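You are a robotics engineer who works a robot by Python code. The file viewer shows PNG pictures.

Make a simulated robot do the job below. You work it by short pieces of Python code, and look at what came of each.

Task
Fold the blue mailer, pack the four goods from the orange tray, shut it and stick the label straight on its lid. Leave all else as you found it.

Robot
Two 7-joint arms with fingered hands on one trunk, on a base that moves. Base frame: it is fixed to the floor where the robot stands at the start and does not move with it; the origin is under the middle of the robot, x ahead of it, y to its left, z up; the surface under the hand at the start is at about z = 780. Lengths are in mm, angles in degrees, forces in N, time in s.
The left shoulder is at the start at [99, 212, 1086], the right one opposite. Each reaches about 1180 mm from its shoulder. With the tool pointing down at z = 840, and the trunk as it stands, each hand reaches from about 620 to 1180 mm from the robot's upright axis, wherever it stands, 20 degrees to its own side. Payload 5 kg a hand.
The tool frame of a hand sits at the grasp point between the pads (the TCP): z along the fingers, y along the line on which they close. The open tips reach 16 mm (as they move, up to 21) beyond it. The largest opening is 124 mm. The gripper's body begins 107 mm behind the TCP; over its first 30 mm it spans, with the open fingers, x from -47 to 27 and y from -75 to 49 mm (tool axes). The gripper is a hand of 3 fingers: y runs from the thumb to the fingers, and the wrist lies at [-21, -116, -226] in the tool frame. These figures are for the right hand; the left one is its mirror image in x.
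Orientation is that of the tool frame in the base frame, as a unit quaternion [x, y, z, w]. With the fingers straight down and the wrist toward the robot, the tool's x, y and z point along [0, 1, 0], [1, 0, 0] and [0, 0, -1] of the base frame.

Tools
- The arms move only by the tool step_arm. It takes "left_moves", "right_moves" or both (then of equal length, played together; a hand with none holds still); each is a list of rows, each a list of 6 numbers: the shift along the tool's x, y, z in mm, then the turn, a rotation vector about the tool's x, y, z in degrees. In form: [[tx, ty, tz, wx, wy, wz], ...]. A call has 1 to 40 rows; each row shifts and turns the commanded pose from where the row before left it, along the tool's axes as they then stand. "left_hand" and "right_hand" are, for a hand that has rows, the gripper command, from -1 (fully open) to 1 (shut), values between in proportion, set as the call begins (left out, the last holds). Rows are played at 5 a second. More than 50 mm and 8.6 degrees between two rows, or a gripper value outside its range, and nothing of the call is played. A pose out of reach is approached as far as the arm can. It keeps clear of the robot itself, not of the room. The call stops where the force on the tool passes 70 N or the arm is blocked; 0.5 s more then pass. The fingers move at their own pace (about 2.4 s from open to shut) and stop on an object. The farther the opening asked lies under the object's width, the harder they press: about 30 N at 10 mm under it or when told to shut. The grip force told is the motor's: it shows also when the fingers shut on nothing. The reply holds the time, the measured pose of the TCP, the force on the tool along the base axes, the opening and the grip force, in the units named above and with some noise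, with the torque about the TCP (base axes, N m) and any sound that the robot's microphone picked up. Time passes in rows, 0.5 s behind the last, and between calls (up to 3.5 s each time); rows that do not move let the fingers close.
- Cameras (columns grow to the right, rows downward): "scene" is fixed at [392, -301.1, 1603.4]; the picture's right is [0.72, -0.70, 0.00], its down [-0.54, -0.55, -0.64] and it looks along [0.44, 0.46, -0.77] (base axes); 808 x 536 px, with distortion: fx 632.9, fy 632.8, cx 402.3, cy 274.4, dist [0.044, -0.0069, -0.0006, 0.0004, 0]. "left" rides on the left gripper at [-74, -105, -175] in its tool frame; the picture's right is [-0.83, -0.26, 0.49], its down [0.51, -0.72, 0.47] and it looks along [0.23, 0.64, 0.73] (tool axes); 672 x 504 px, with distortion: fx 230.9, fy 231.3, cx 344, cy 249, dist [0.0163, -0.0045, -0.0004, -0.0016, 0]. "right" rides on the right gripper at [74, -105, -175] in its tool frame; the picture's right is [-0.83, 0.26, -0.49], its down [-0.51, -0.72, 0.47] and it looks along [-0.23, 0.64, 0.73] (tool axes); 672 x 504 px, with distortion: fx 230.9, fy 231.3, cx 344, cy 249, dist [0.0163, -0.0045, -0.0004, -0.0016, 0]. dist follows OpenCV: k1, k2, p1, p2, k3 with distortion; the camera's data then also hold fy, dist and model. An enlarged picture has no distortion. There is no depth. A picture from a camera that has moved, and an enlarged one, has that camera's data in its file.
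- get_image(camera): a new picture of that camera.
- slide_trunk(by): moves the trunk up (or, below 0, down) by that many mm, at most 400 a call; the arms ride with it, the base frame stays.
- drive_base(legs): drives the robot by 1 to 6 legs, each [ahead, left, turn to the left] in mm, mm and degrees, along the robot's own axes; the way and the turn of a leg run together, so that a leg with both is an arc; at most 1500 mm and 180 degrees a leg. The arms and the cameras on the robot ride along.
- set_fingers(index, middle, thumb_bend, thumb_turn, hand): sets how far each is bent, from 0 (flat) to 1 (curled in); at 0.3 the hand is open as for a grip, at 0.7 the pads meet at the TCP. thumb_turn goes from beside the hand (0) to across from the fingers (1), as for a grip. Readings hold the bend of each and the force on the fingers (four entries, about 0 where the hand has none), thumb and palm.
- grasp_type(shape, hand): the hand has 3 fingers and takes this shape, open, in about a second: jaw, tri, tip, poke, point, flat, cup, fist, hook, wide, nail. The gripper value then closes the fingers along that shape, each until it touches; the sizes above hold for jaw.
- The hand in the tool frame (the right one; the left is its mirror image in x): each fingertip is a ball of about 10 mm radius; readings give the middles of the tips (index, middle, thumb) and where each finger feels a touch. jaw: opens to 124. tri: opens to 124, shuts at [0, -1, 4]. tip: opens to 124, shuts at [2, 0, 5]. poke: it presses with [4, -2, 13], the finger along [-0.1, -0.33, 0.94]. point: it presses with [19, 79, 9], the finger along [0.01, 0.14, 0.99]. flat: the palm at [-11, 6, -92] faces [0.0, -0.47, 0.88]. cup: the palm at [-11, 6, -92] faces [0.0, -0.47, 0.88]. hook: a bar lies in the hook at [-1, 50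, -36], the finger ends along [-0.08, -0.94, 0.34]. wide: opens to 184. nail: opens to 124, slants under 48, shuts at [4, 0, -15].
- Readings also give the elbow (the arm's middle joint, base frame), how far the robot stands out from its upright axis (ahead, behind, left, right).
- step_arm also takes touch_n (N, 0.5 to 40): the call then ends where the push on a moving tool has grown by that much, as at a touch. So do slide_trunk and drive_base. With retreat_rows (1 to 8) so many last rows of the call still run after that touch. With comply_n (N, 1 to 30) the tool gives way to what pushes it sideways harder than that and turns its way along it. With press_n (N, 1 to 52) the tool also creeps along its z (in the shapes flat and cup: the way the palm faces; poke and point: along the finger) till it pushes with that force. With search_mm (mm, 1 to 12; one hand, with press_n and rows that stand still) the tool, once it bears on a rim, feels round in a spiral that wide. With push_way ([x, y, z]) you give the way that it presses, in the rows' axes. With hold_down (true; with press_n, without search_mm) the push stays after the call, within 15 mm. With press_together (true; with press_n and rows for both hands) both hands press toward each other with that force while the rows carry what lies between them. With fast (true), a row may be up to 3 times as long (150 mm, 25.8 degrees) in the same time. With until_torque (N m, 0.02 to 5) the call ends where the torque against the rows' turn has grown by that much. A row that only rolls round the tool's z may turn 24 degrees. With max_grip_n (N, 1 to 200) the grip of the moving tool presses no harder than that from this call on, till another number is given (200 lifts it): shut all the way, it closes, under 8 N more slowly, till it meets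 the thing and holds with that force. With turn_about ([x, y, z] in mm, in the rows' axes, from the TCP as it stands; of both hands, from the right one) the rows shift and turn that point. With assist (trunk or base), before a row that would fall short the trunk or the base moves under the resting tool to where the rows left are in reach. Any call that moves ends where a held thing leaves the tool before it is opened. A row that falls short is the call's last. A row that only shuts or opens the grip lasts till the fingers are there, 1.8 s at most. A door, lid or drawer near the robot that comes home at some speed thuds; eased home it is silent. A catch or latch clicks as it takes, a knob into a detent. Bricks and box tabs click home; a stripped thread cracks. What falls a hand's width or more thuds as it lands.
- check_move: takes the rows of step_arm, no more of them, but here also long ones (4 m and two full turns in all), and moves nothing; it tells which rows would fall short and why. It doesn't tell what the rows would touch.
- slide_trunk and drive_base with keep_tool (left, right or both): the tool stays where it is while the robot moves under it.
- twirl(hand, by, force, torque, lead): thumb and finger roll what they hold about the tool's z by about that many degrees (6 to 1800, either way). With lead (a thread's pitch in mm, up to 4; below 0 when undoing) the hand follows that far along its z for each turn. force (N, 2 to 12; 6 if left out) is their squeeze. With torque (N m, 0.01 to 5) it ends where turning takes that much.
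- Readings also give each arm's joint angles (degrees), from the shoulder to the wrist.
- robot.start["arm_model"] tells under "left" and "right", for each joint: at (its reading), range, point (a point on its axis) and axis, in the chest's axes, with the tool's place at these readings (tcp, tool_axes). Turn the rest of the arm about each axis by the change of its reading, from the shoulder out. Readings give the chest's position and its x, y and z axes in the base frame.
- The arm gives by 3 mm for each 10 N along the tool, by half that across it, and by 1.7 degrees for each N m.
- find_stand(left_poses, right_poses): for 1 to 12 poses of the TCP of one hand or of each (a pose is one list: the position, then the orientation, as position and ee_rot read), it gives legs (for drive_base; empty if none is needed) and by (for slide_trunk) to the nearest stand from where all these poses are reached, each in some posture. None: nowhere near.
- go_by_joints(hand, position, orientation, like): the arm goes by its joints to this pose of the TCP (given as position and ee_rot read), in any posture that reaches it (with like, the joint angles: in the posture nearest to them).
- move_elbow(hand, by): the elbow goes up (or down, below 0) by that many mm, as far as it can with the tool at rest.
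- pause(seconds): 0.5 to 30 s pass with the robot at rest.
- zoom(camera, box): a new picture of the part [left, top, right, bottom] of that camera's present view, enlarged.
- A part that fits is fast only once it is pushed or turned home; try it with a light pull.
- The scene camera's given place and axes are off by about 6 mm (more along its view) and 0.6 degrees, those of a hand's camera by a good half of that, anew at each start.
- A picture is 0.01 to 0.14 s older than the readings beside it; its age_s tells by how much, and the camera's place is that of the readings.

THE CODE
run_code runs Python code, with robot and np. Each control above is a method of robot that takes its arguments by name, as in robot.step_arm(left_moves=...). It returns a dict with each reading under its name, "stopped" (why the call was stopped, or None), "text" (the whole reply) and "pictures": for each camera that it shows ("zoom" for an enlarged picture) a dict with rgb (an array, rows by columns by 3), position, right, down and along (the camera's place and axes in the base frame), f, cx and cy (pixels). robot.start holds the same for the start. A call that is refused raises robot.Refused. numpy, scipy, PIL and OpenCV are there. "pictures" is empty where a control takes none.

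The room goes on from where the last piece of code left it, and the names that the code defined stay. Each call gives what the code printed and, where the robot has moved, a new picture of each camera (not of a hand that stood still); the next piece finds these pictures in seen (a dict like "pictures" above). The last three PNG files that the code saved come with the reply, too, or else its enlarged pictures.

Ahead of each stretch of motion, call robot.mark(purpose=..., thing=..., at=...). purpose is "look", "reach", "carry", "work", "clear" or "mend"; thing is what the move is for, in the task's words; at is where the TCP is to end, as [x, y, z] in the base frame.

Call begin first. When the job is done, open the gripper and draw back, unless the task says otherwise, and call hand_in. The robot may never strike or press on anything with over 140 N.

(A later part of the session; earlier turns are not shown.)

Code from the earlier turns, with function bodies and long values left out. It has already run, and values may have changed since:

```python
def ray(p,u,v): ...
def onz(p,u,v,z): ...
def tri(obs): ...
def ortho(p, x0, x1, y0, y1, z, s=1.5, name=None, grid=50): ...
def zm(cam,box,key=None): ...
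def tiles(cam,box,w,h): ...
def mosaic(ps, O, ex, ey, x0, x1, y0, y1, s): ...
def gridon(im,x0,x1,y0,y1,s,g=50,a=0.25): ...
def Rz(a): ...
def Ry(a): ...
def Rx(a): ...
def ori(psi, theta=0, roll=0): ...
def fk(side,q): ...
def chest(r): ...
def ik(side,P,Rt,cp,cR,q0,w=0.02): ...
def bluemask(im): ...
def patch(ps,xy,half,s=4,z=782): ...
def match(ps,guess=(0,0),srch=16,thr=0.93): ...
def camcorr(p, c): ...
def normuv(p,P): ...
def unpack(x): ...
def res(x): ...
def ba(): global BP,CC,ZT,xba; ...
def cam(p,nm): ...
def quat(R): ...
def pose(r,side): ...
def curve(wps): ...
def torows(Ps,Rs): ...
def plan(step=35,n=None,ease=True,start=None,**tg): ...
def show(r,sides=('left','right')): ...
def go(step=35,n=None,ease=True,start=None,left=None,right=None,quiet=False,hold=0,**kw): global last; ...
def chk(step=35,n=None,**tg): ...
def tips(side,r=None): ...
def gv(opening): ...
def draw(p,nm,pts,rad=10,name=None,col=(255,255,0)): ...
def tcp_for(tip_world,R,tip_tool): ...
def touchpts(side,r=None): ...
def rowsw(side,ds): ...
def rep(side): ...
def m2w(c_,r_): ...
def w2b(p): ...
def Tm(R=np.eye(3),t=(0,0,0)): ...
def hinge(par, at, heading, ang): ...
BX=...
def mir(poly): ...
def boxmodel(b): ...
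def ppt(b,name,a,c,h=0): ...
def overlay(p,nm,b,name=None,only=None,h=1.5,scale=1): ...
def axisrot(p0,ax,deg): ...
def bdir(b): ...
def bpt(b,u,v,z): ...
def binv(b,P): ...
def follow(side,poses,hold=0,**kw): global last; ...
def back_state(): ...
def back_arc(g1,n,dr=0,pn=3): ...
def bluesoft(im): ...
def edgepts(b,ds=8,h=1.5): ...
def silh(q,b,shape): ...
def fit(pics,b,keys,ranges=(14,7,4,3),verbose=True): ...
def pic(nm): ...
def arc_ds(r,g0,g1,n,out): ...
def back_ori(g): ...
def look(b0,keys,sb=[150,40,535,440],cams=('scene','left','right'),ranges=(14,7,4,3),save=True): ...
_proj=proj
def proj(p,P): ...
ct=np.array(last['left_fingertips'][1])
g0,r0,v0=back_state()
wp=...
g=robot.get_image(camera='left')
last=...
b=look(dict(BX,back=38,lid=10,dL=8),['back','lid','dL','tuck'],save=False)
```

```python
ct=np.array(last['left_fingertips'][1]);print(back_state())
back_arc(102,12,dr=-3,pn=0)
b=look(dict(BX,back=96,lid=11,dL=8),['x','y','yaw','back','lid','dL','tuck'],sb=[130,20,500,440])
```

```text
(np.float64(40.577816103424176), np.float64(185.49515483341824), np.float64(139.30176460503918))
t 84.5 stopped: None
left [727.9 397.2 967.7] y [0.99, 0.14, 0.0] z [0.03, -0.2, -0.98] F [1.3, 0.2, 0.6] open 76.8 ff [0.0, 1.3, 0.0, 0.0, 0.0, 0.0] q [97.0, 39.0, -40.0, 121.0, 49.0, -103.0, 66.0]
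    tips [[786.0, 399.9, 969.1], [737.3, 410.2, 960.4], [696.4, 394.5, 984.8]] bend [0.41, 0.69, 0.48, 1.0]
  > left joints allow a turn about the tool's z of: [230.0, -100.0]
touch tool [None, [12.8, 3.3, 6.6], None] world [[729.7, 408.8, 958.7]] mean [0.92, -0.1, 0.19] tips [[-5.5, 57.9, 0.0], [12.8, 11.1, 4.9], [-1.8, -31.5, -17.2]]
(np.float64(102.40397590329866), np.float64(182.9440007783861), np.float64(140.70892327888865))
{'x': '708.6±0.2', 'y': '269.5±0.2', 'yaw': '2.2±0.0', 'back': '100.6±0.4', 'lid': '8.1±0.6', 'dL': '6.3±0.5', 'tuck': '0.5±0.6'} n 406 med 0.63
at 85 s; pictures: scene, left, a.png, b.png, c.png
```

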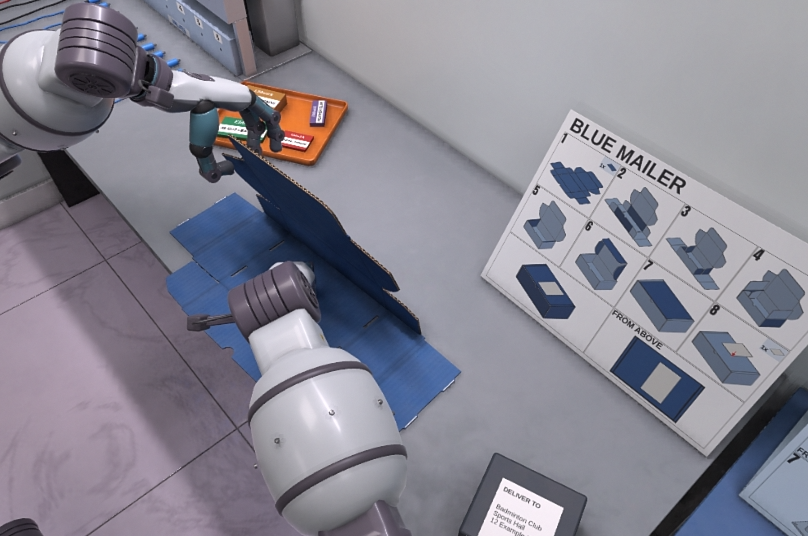

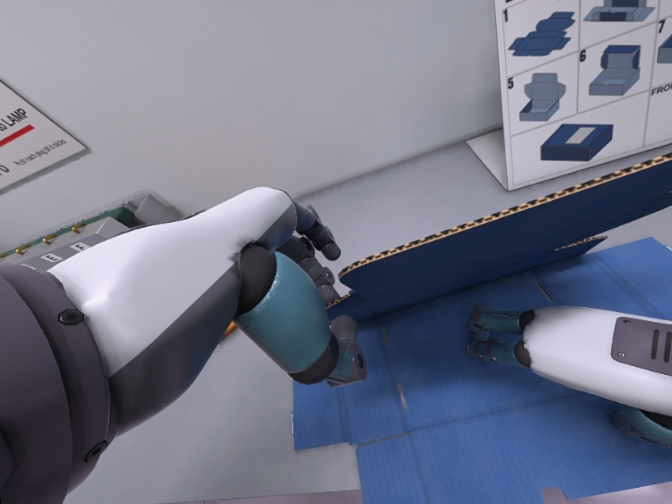

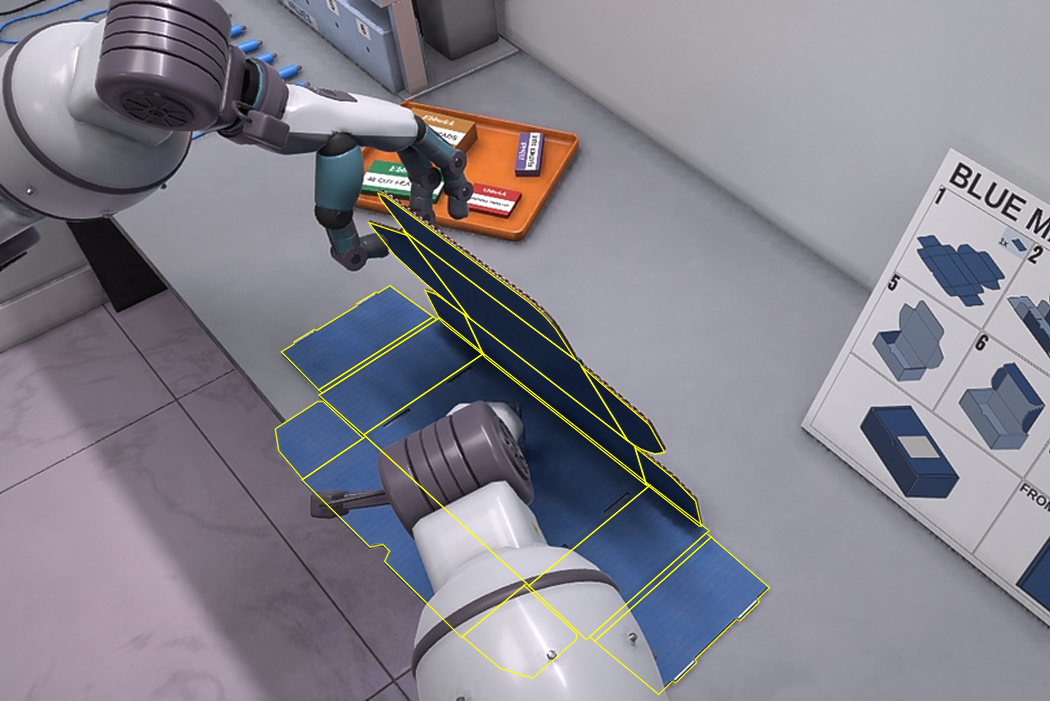

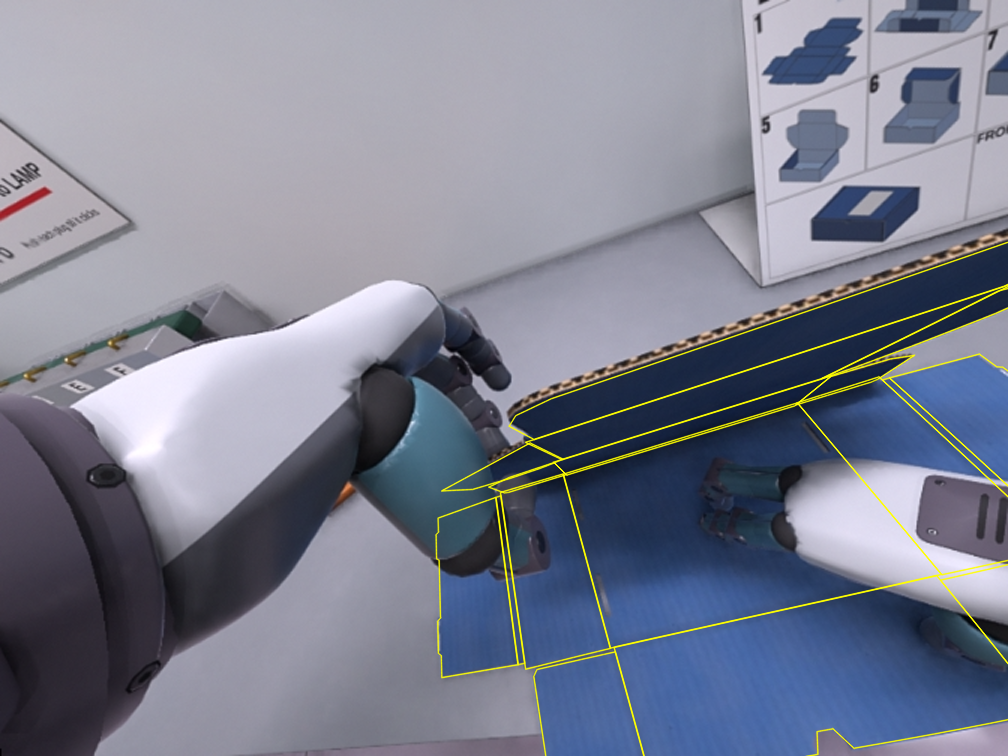

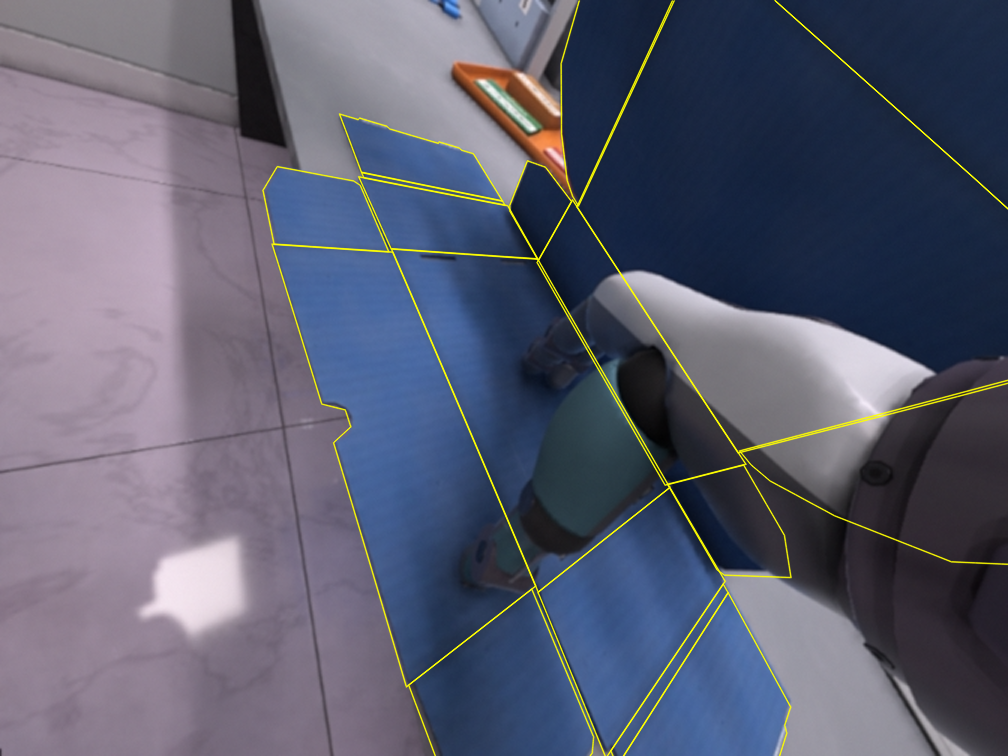

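```python
BX.update(x=b['x'],y=b['y'],yaw=b['yaw']);U,V=bdir(BX)
cp,cR=chest(last);qL=np.array(last['left_joint angles']);qR=np.array(last['right_joint angles'])
th=np.array([0,-72,2.])
for psi in (0,-25,-45):
  for thh in (30,45):
    R=ori(psi,thh);P=tcp_for(bpt(BX,-165,75,766),R,th);q,e,el=ik('left',P,R,cp,cR,qL);print(psi,thh,P,q.round(0),round(e,1),el.round(0))
print(ik('right',bpt(BX,-12,-92,796),ori(80,0),cp,cR,qR))
print(ik('left',bpt(BX,0,170,830),ori(2,0),cp,cR,qL))
print(ik('left',bpt(BX,0,250,780),ori(-88,4),cp,cR,qL))
print(ik('left',bpt(BX,0,250,780),ori(92,-4),cp,cR,qL))
```

```text
0 30 [602.1 338.  803.7] [ 40.  10. -28. 144. -21. -83.  25.] 3.5 [159. 551. 617.]
0 45 [590.3 338.  818.3] [ 33.  16. -33. 144. -37. -64.  37.] 12.4 [100. 599. 622.]
-25 30 [596.4 312.1 803.7] [ 71.  51. -57. 144.   5. -66.  58.] 0.1 [298. 835. 830.]
-25 45 [585.6 317.1 818.3] [ 51.  49. -46. 144. -16. -50.  59.] 11.1 [207. 829. 773.]
-45 30 [584.1 294.6 803.7] [ 69.  55. -52. 140.  27. -45.  37.] 0.0 [278. 859. 850.]
-45 45 [575.8 303.  818.3] [ 53.  56. -42. 141.  10. -28.  43.] 0.0 [204. 868. 821.]
(array([102.5,  48.5, -67.4, 106.6,  93.2, -65.4, -28.3]), np.float64(0.0007462465640850647), array([ 416.1, -275.1,  963.9]))
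(array([117.4,  55.1, -84.3, 124.8,  49.8, -80.1,  73.8]), np.float64(0.005571954542189714), array([ 395.3,  856.7, 1045.9]))
(array([ 92.4,  58.4, -55.9,  99.8, 107.2, -72.6, -55.9]), np.float64(0.0018894215546737404), array([336.5, 876.2, 951.7]))
(array([ 138.6,   41.9, -115.5,  109. ,   80.7, -101.4,  157.2]), np.float64(0.01795251337672765), array([ 467.5,  780.2, 1154.9]))
at 85 s; pictures: none, as the robot has not moved
```

```python
P,R=pose(last,'left')
robot.mark(purpose='work',thing='blue mailer',at=(P-U*5).tolist())
last=robot.step_arm(left_moves=rowsw('left',[-U*3-[0,0,.6],-U*2.5-[0,0,.6]]))
robot.mark(purpose='clear',thing='blue mailer',at=(P+U*45+V*75+[0,0,25]).tolist())
go(left=[(P+U*30+[0,0,5],R),(P+U*52+V*20+[0,0,18],R),(P+U*45+V*75+[0,0,25],ori(0,0,-6))],step=18)
b=look(dict(BX,back=89,lid=0,dL=0),['x','y','yaw','back','lid','dL','tuck'],sb=[130,20,500,440])
```

```text
t 87.7 stopped: None
left [771.2 473.1 990.7] y [1.0, -0.0, -0.0] z [-0.0, -0.11, -0.99] F [-0.3, -0.2, -0.1] open 75.9 ff [0.0, 0.0, 0.0, 0.0, 0.0, 0.0] q [100.0, 44.0, -39.0, 112.0, 55.0, -99.0, 48.0]
    tips [[826.8, 464.2, 986.3], [781.0, 485.3, 984.8], [739.8, 473.2, 1008.1]] bend [0.4, 0.7, 0.47, 1.0]
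  > left joints allow a turn about the tool's z of: [210.0, -130.0]
{'x': '709.0±0.2', 'y': '268.4±0.3', 'yaw': '2.3±0.0', 'back': '41.8±2.7', 'lid': '54.5±2.4', 'dL': '79.6±13.6', 'tuck': '-108.0±3.6'} n 269 med 0.6
at 88 s; pictures: scene, left, a.png, b.png, c.png
```

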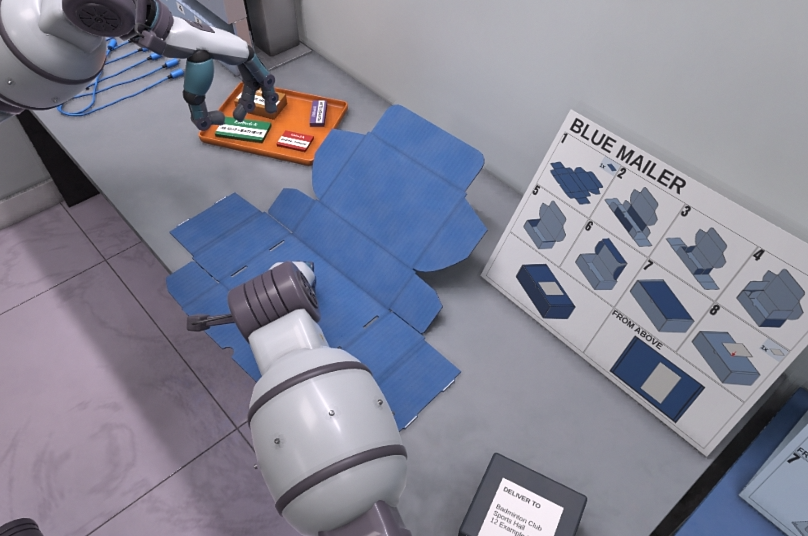

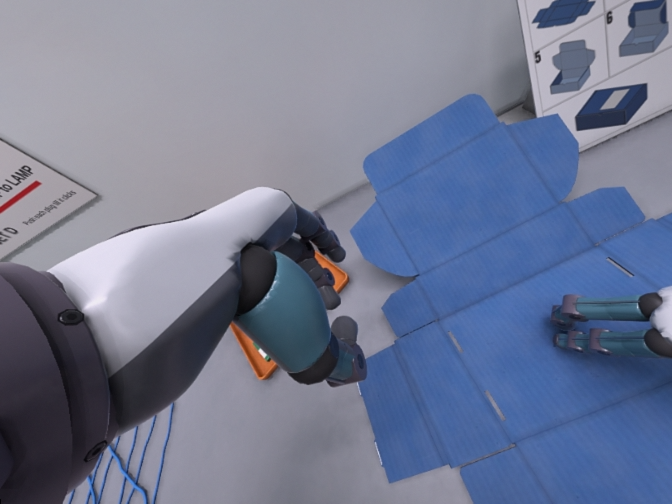

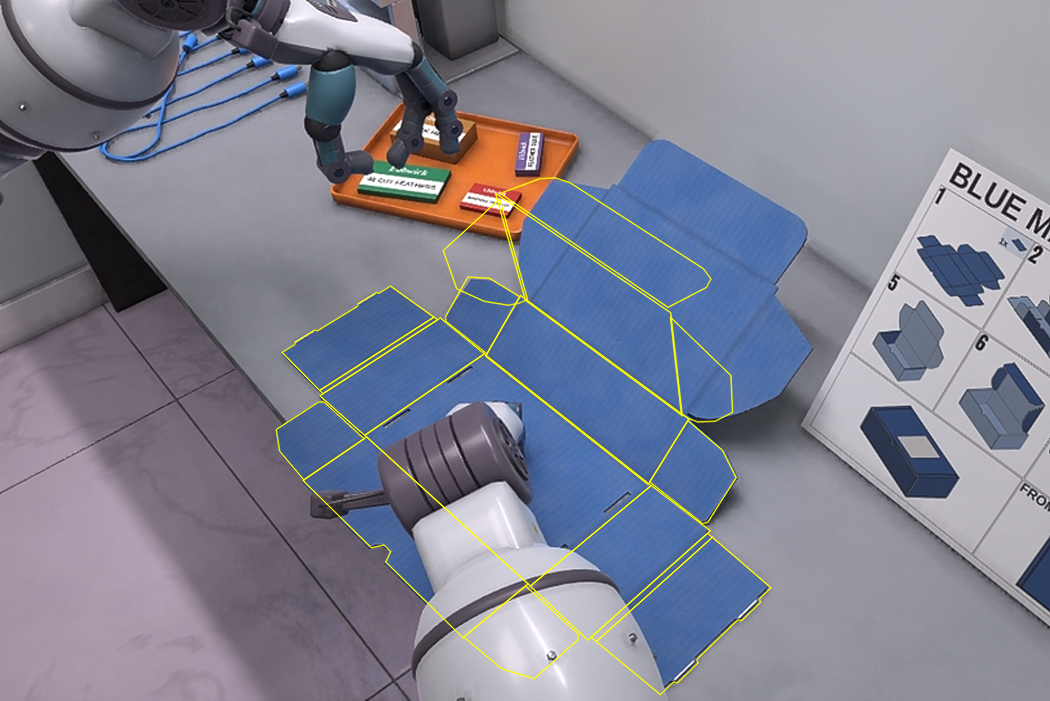

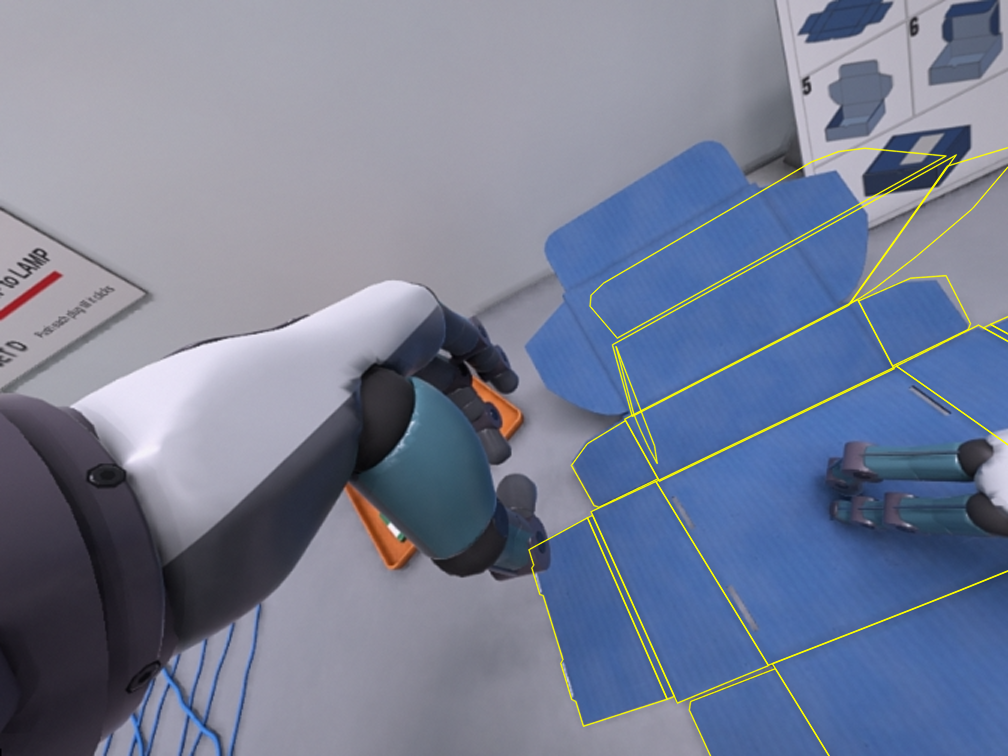

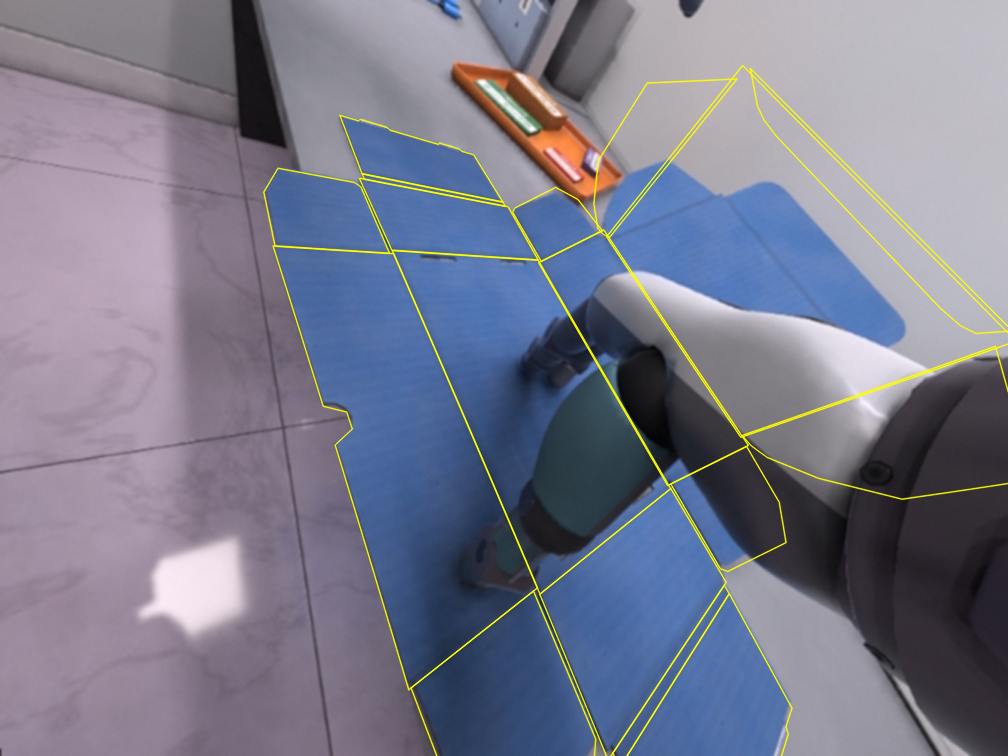

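```python
b=look(dict(BX,back=38,lid=-2,dL=0),['x','y','yaw','back','lid','dL','tuck'],sb=[150,60,535,440],save=False)
b=look(b,['x','y','yaw','back','lid','dL','tuck'],sb=[150,60,535,440],cams=('scene','left'))
```

```text
{'x': '708.8±0.1', 'y': '269.0±0.2', 'yaw': '2.3±0.0', 'back': '34.0±0.4', 'lid': '-1.1±0.7', 'dL': '2.0±0.6', 'tuck': '-0.4±0.6'} n 548 med 0.58
{'x': '708.4±0.2', 'y': '269.0±0.2', 'yaw': '2.3±0.0', 'back': '33.9±0.7', 'lid': '-1.0±1.0', 'dL': '1.6±0.8', 'tuck': '0.5±1.1'} n 371 med 0.63
at 92 s; pictures: a.png, b.png
```

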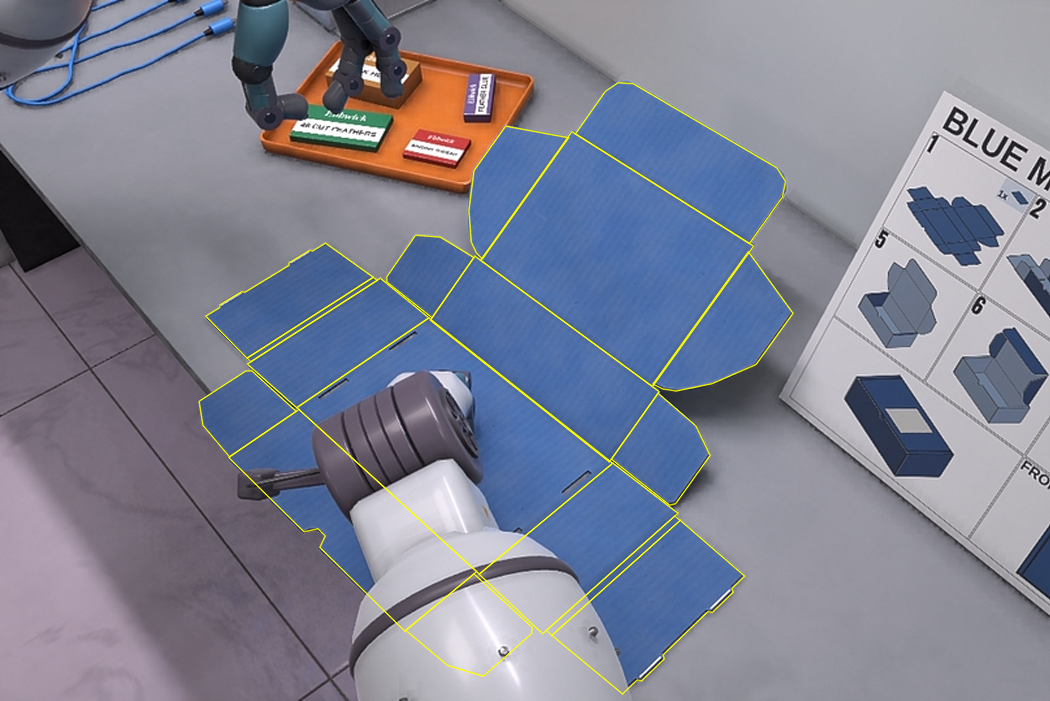

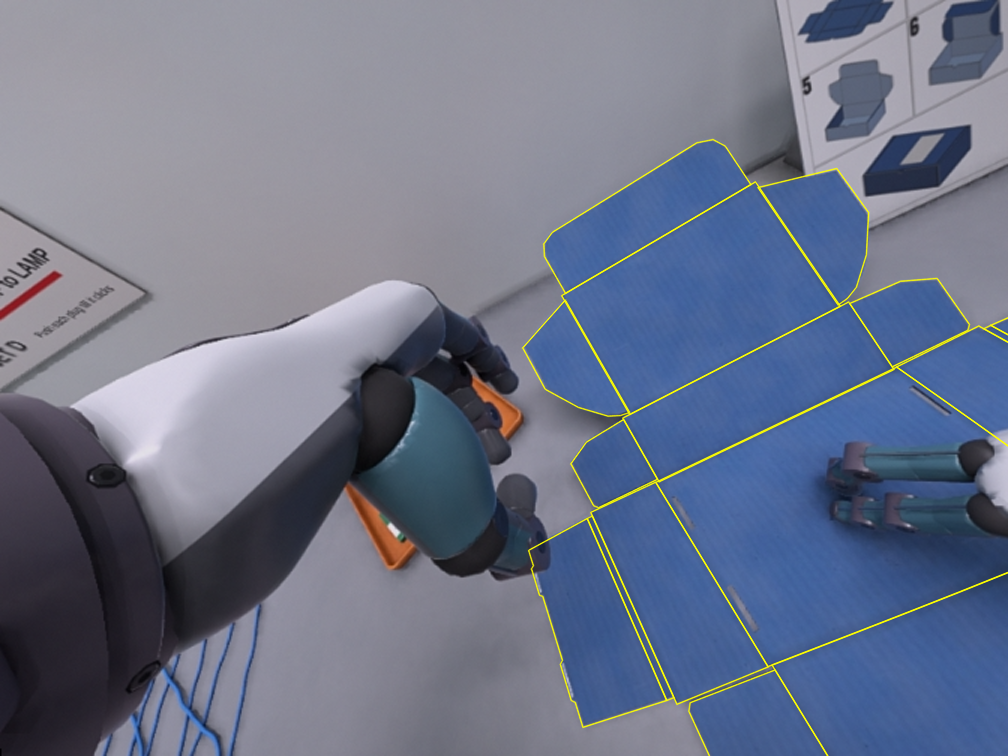

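```python
BX.update(x=708.6,y=269.2,yaw=2.3,back=34,lid=-1,dL=2);U,V=bdir(BX)
Rh=ori(88,0);Ph=bpt(BX,35,-92,803)
Rf=ori(-38,30);tb=np.array([0.5,-40.9,4.7])
Pr,Rr=pose(last,'right')
wl=[(tcp_for(bpt(BX,-130,170,880),ori(-25,18),tb),ori(-25,18)),(tcp_for(bpt(BX,-182,100,795),Rf,tb),Rf),(tcp_for(bpt(BX,-160,96,764),Rf,tb),Rf)]
wr=[(Pr+[3,-2,12],ori(48,0)),(Ph+[0,0,5],ori(84,0)),(Ph,Rh)]
chk(left=wl,right=wr)
```

```text
left hand would fall short: row 7, 8, 9 (row 7: joint 4 at its end (1 is at the shoulder); short by 38.0 mm and 5.0 degrees; another posture of the arm reaches the last pose; with assist the robot looks for a place from which the rows are in reach)
left fingertips at the last pose, as now bent (base frame): [[607.0, 301.0, 813.0], [588.0, 342.0, 791.0], [542.0, 359.0, 789.0]]
right fingertips at the last pose, as now bent (base frame): [[741.0, 247.0, 786.0], [765.0, 248.0, 784.0], [743.0, 107.0, 791.0]]
at 94 s; pictures: scene
```

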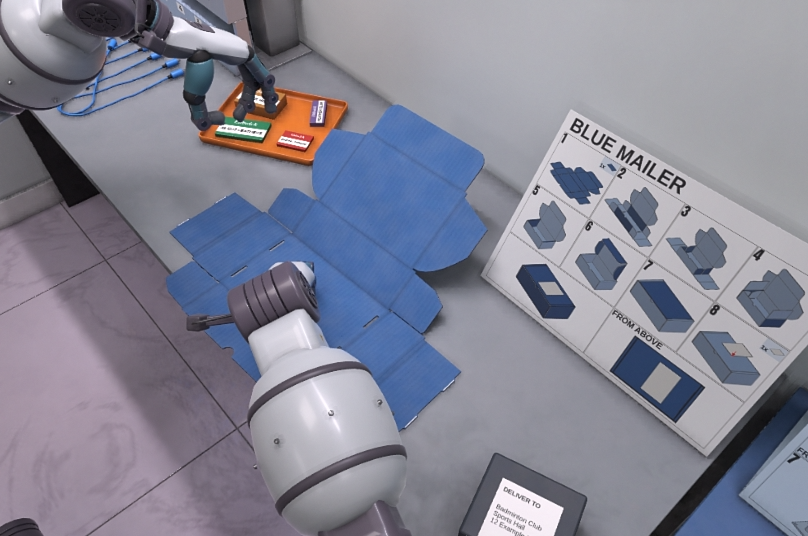

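```python
g=robot.check_move(right_moves=[[0]*6]);print(g)
for psi,thh in ((-55,25),(-60,35),(-50,15),(-65,30)):
    Rf=ori(psi,thh)
    wl=[(tcp_for(bpt(BX,-110,170,870),ori(psi*0.7,thh*0.6),tb),ori(psi*0.7,thh*0.6)),(tcp_for(bpt(BX,-172,112,792),Rf,tb),Rf),(tcp_for(bpt(BX,-158,104,764),Rf,tb),Rf),(tcp_for(bpt(BX,-147,104,772),Rf,tb),Rf),(tcp_for(bpt(BX,-130,104,820),Rf,tb),Rf)]
    print(psi,thh);chk(left=wl)
```

```text
{'stopped': None, 'text': 'every row is in reach\nright fingertips at the last pose, as now bent (base frame): [[697.0, 273.0, 782.0], [716.0, 257.0, 781.0], [604.0, 169.0, 786.0]]', 'every row is in reach': '', 'right fingertips at the last pose, as now bent (base frame)': [[697.0, 273.0, 782.0], [716.0, 257.0, 781.0], [604.0, 169.0, 786.0]], 'pictures': {}}
-55 25
every row is in reach
left fingertips at the last pose, as now bent (base frame): [[619.0, 292.0, 862.0], [612.0, 338.0, 843.0], [573.0, 368.0, 845.0]]
-60 35
every row is in reach
left fingertips at the last pose, as now bent (base frame): [[608.0, 295.0, 877.0], [607.0, 339.0, 851.0], [571.0, 372.0, 844.0]]
-50 15
every row is in reach
left fingertips at the last pose, as now bent (base frame): [[629.0, 291.0, 846.0], [616.0, 339.0, 835.0], [575.0, 365.0, 845.0]]
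-65 30
every row is in reach
left fingertips at the last pose, as now bent (base frame): [[603.0, 289.0, 870.0], [605.0, 334.0, 847.0], [572.0, 370.0, 845.0]]
at 96 s; pictures: scene
```

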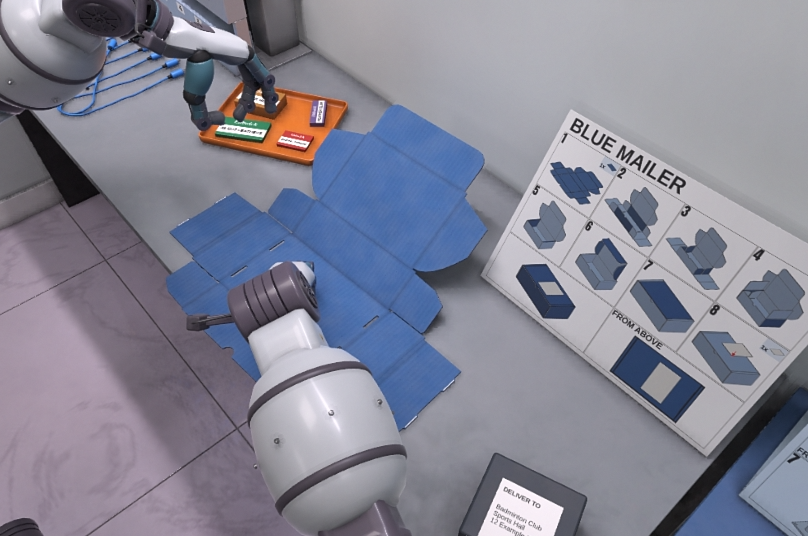

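```python
def cmdpose(side):
    g=robot.check_move(**{side+'_moves':[[0]*6]})
    c=np.array(g[side+' fingertips at the last pose, as now bent (base frame)'])
    P,R=pose(last,side);return P+(c-tips(side)).mean(0),R
last=robot.grasp_type(shape='jaw',hand='left')
Rf=ori(-55,30)
wl=[(tcp_for(bpt(BX,-110,170,880),ori(-38,18),tb),ori(-38,18)),(tcp_for(bpt(BX,-180,116,795),Rf,tb),Rf),(tcp_for(bpt(BX,-163,102,766),Rf,tb),Rf)]
st={'right':cmdpose('right')};print(st['right'][0],pose(last,'right')[0])
Pr,Rr=pose(last,'right')
wr=[(Pr+[2,-1,10],ori(47,0)),(Ph+[-8,4,7],ori(82,0)),(Ph,Rh)]
robot.mark(purpose='reach',thing='blue mailer',at=wl[-1][0].tolist())
go(left=wl,right=wr,start=st,left_hand=gv(58),step=30)
```

```text
[653.9 216.8 785.9] [654.2 218.9 797.7]
t 102.8 stopped: None
left [560.9 336.6 791.1] y [0.5, -0.71, 0.5] z [0.29, -0.41, -0.87] F [0.0, -0.2, 0.9] open 57.8 ff [0.1, 0.0, 0.1, 0.0, 0.0, 0.0] q [57.0, 60.0, -38.0, 139.0, 52.0, -36.0, 10.0]
    tips [[575.1, 302.1, 806.3], [593.7, 315.6, 806.8], [541.6, 364.2, 768.6]] bend [0.51, 0.51, 0.51, 1.0]
right [746.9 180.2 801.6] y [0.04, 1.0, -0.01] z [-0.02, -0.01, -1.0] F [0.0, -0.4, 1.3] open 118.4 ff [0.0, 0.0, 0.1, 0.1, 0.0, 0.1] q [104.0, 42.0, -66.0, 95.0, 99.0, -73.0, -41.0]
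    tips [[739.4, 250.7, 797.3], [765.9, 251.0, 795.2], [744.6, 108.6, 800.6]] bend [0.3, 0.3, 0.33, 0.98]
  > left joints allow a turn about the tool's z of: [240.0, -20.0]
  > right joints allow a turn about the tool's z of: [190.0, -140.0]
at 103 s; pictures: scene, right, left
```

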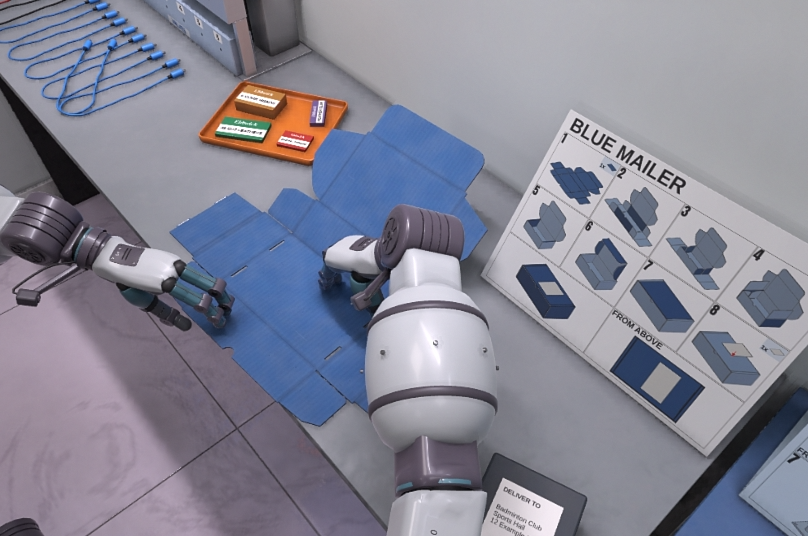

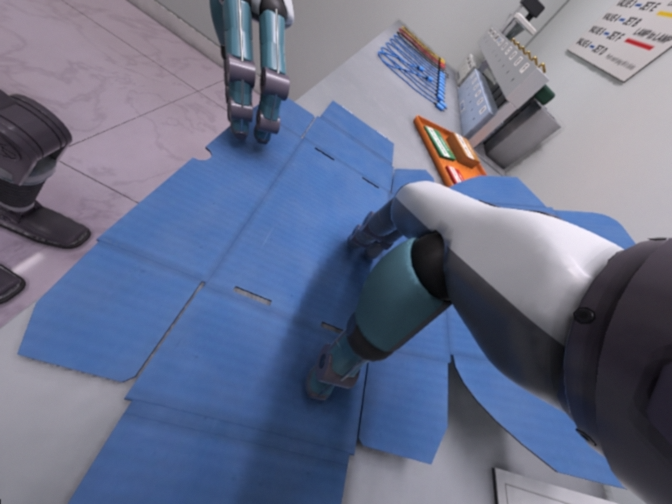

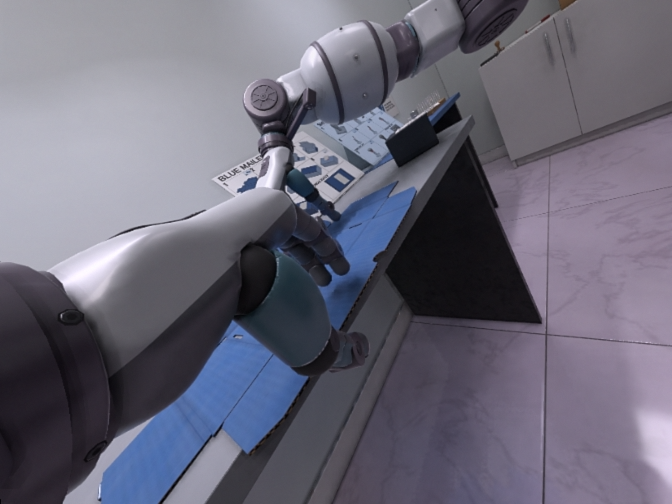

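```python
robot.mark(purpose='work',thing='blue mailer',at=[746,180,796])
last=robot.step_arm(right_moves=[[0,0,4,0,0,0],[0,0,3,0,0,0]]+[[0]*6]*4,press_n=24,hold_down=True);rep('right')
b=look(BX,['x','y','yaw','back'],sb=[150,60,535,440],cams=('scene','right'),save=False);BX.update(x=b['x'],y=b['y'],yaw=b['yaw']);U,V=bdir(BX)
tb=np.array(last['left_fingertips'][2])
def front_ball(g,v=100):
    c,s=np.cos(np.radians(g)),np.sin(np.radians(g))
    if g<=54:
        u=-76.8-74.3*c-1.5*s-3.4+2*c;z=74.3*s-1.5*c-12.4-2*s
    else:
        rb=64-6*min(1,(g-54)/40);u=-76.8-rb*c-11.5*s;z=rb*s-11.5*c
    return bpt(BX,u,v,781.5+z)
def front_arc(gs,hold=3):
    follow('left',[(tcp_for(front_ball(g),Rf,tb),Rf) for g in gs],hold=hold)
robot.mark(purpose='work',thing='blue mailer',at=tcp_for(front_ball(135),Rf,tb).tolist())
front_arc([0,3,8,15,23,32,42,53,64,75,86,97,108,118,127,135]);rep('left')
b=look(dict(BX,front=135),['x','y','yaw','front'],sb=[150,60,535,440],cams=('scene','right'))
```

```text
t 104.2 stopped: None
right [747.7 179.5 795.4] y [0.04, 1.0, 0.03] z [-0.0, 0.03, -1.0] F [-0.6, -2.3, 23.7] open 117.8 ff [0.0, 19.4, 0.1, 0.1, 4.5, 0.0] q [102.0, 43.0, -65.0, 96.0, 99.0, -70.0, -42.0]
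    tips [[740.5, 250.1, 793.8], [766.5, 250.5, 793.1], [745.3, 107.0, 792.0]] bend [0.3, 0.3, 0.33, 0.97]
  > right joints allow a turn about the tool's z of: [190.0, -140.0]
touch tool [None, [-13.6, 75.5, 15.4], [0.2, -73.2, 10.9]] world [[764.3, 254.8, 782.1], [744.6, 106.7, 782.5]] mean [-0.8, -3.18, 21.31] tips [[10.0, 70.2, 3.6], [-16.0, 71.6, 4.3], [-0.5, -72.6, 1.4]]
{'x': '708.4±0.1', 'y': '269.1±0.2', 'yaw': '2.3±0.0', 'back': '33.9±0.1'} n 349 med 0.63
t 108.6 stopped: None
left [679.3 340.2 856.2] y [0.5, -0.71, 0.5] z [0.29, -0.41, -0.86] F [-3.4, -1.8, 2.2] open 56.3 ff [0.0, 0.1, 0.1, 0.0, 3.8, 0.0] q [74.0, 53.0, -40.0, 125.0, 68.0, -42.0, -0.0]
    tips [[693.4, 305.8, 871.7], [712.0, 319.3, 872.2], [661.2, 365.7, 833.1]] bend [0.51, 0.51, 0.52, 1.0]
  > left joints allow a turn about the tool's z of: [190.0, -100.0]
touch tool [None, None, [8.7, -40.8, 14.9]] world [[670.4, 367.9, 822.8]] mean [-3.4, -0.59, 1.65] tips [[-8.3, 39.1, 4.9], [14.7, 39.1, 4.3], [-0.1, -38.7, 4.2]]
{'x': '710.8±0.1', 'y': '270.9±0.3', 'yaw': '1.0±0.0', 'front': '130.4±0.7'} n 360 med 0.44
at 109 s; pictures: scene, right, left, a.png, b.png
```

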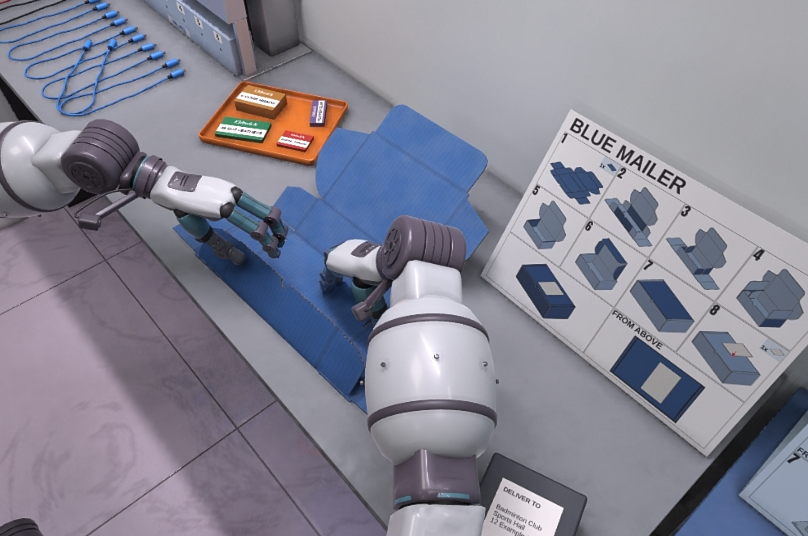

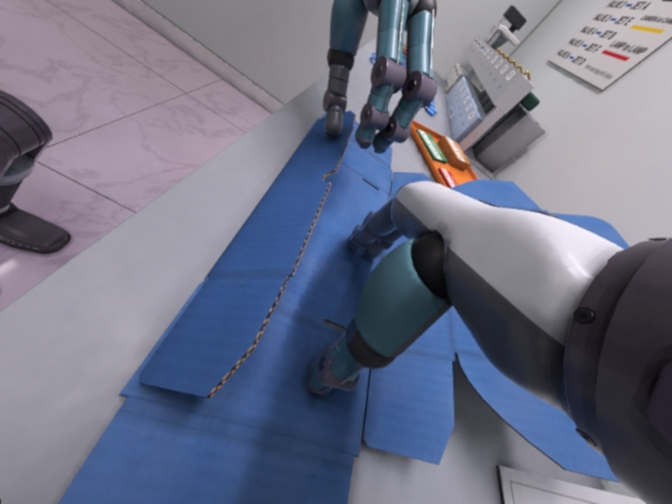

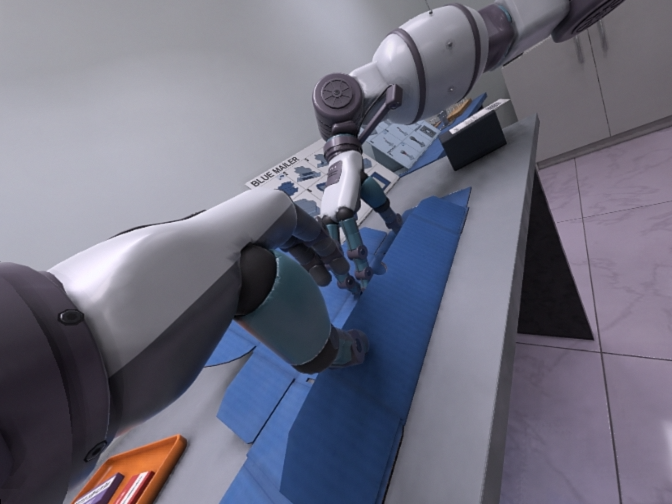

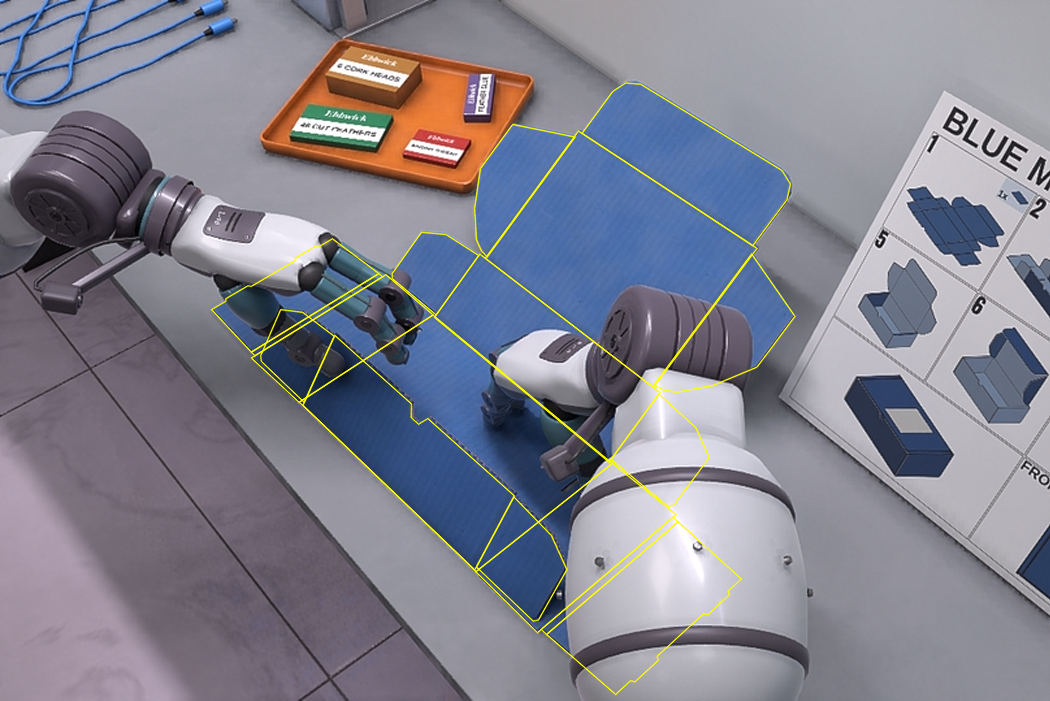

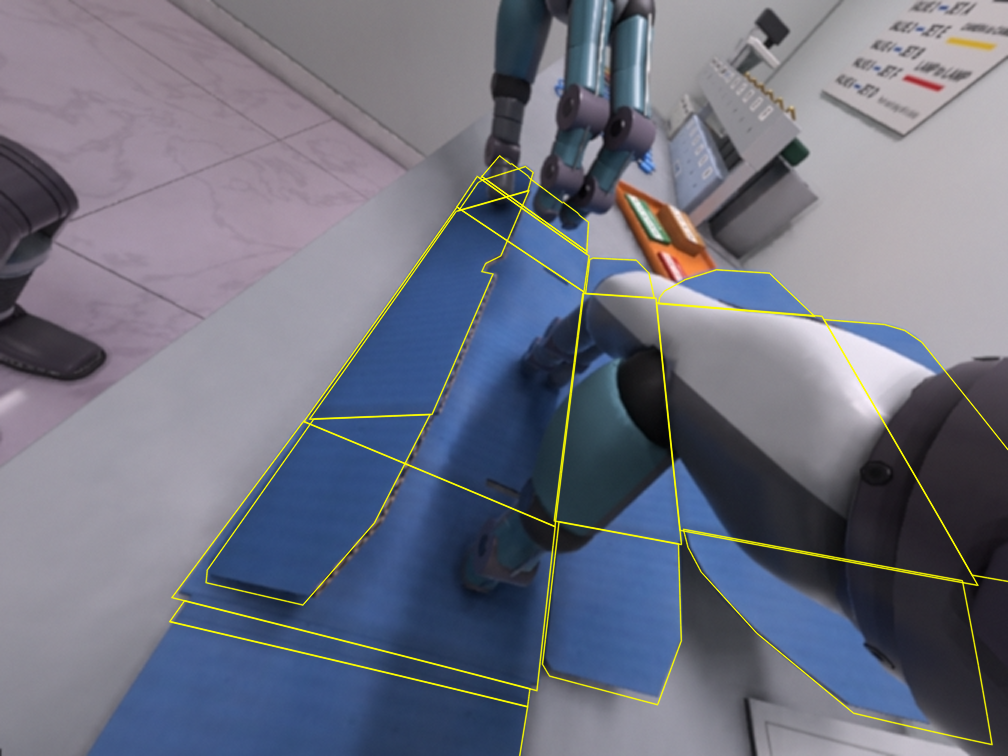

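```python
BX.update(x=b['x'],y=b['y'],yaw=b['yaw']);U,V=bdir(BX)
def wall_angle_from_ball():
    c=binv(BX,tips('left')[2]);du=-(c[0]+76.8);dz=c[2]-781.5;r_=np.hypot(du,dz)
    return np.degrees(np.arctan2(dz,du)+np.arcsin(11.5/r_)),r_
print(wall_angle_from_ball())
for gs in ([124,117,110],[103,96,90]):
    front_arc(gs,hold=3);print(wall_angle_from_ball(),last['left_mean force'],last['left_finger forces'])
```

```text
(np.float64(130.44302134782228), np.float64(59.0874806898282))
(np.float64(109.87165825285464), np.float64(57.26609151522282)) [-1.93, 0.23, 1.53] [0.0, 0.1, 0.1, 0.0, 2.5, 0.0]
(np.float64(92.98820626029125), np.float64(57.22138383499349)) [-0.94, -0.06, 0.12] [0.0, 0.1, 0.0, 0.1, 1.1, 0.0]
at 115 s; pictures: scene, left
```

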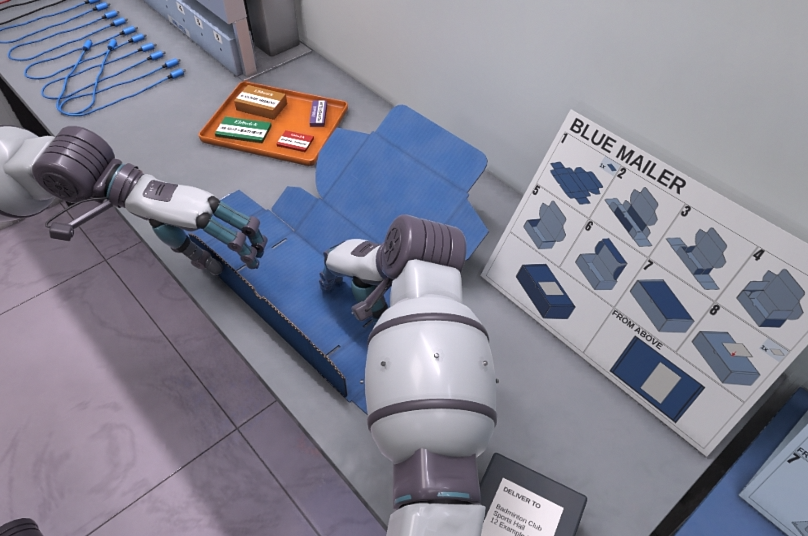

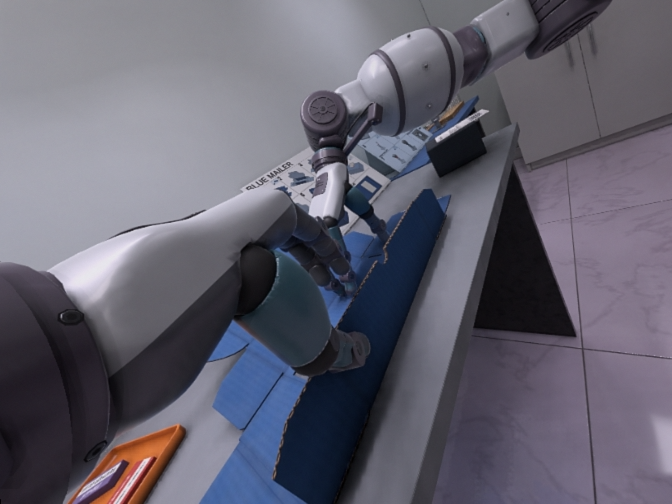

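```python
front_arc([101,113,124,134,142,146],hold=3);print(wall_angle_from_ball(),last['left_mean force'],last['left_finger forces'])
b=look(dict(BX,front=143),['x','y','yaw','front'],sb=[150,60,535,440],cams=('scene','right'),save=False)
```

```text
(np.float64(139.55800290212926), np.float64(60.67527765800762)) [-11.36, 1.98, 9.61] [0.1, 0.0, 0.1, 0.1, 14.4, 0.1]
{'x': '712.5±0.1', 'y': '271.5±0.3', 'yaw': '-0.1±0.1', 'front': '129.2±0.9'} n 355 med 0.55
at 119 s; pictures: scene, left, 322_zoom.png
```

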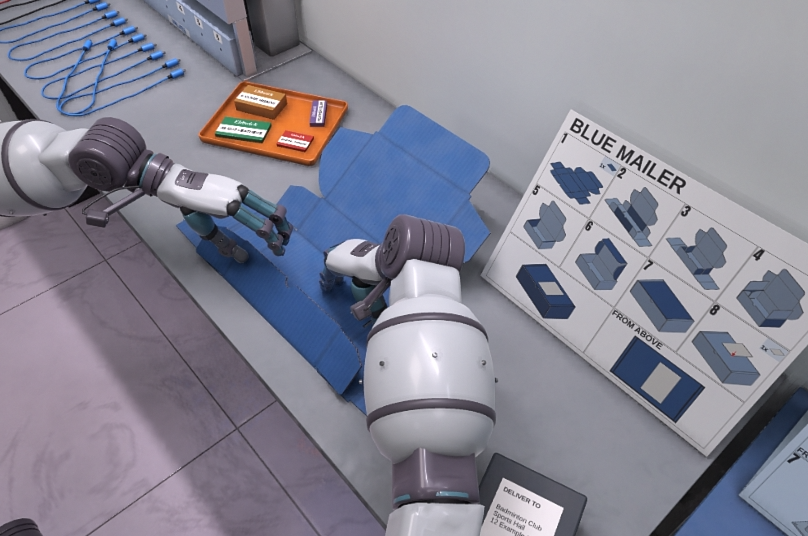

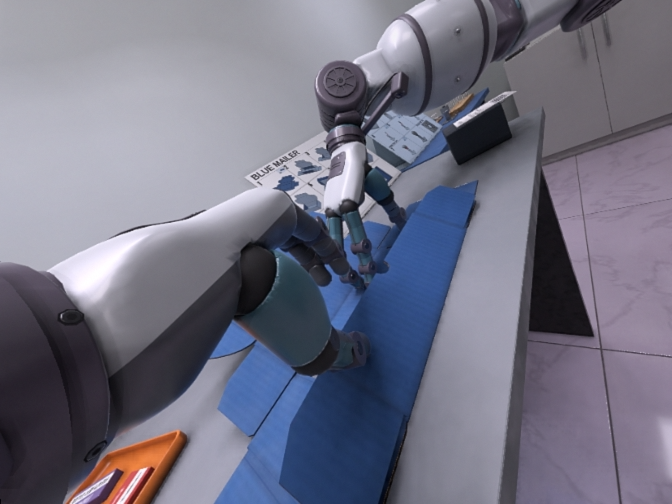

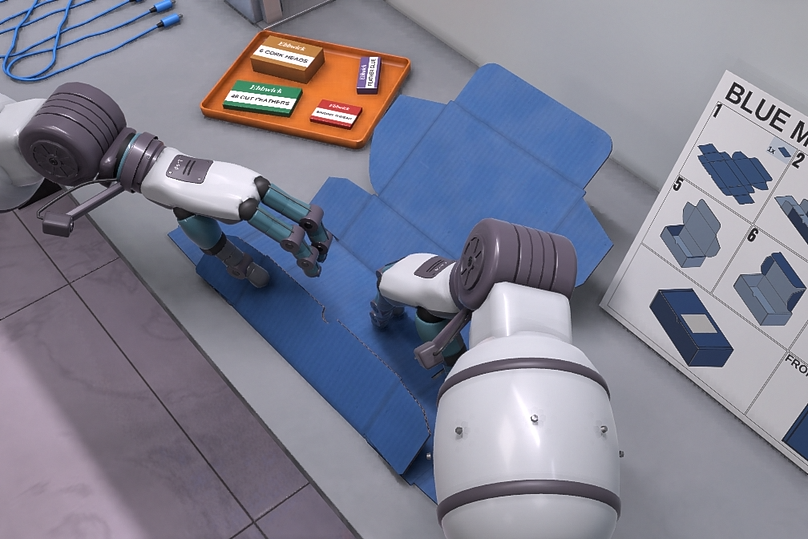

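```python
b=look(dict(b,front=132),['x','y','yaw','front','back'],sb=[150,160,450,440])
print(last['right_mean force'],last['right_finger forces'],last.get('right_touch'))
```

```text
{'x': '714.1±0.1', 'y': '273.1±0.4', 'yaw': '-0.7±0.0', 'front': '126.6±0.7', 'back': '34.1±0.1'} n 458 med 0.61
[6.17, 0.08, 22.9] [0.1, 19.0, 0.0, 0.0, 4.0, 0.0] [None, [-12.2, 75.5, 15.3], [4.3, -73.5, 11.5]]
at 121 s; pictures: a.png, b.png, c.png
```

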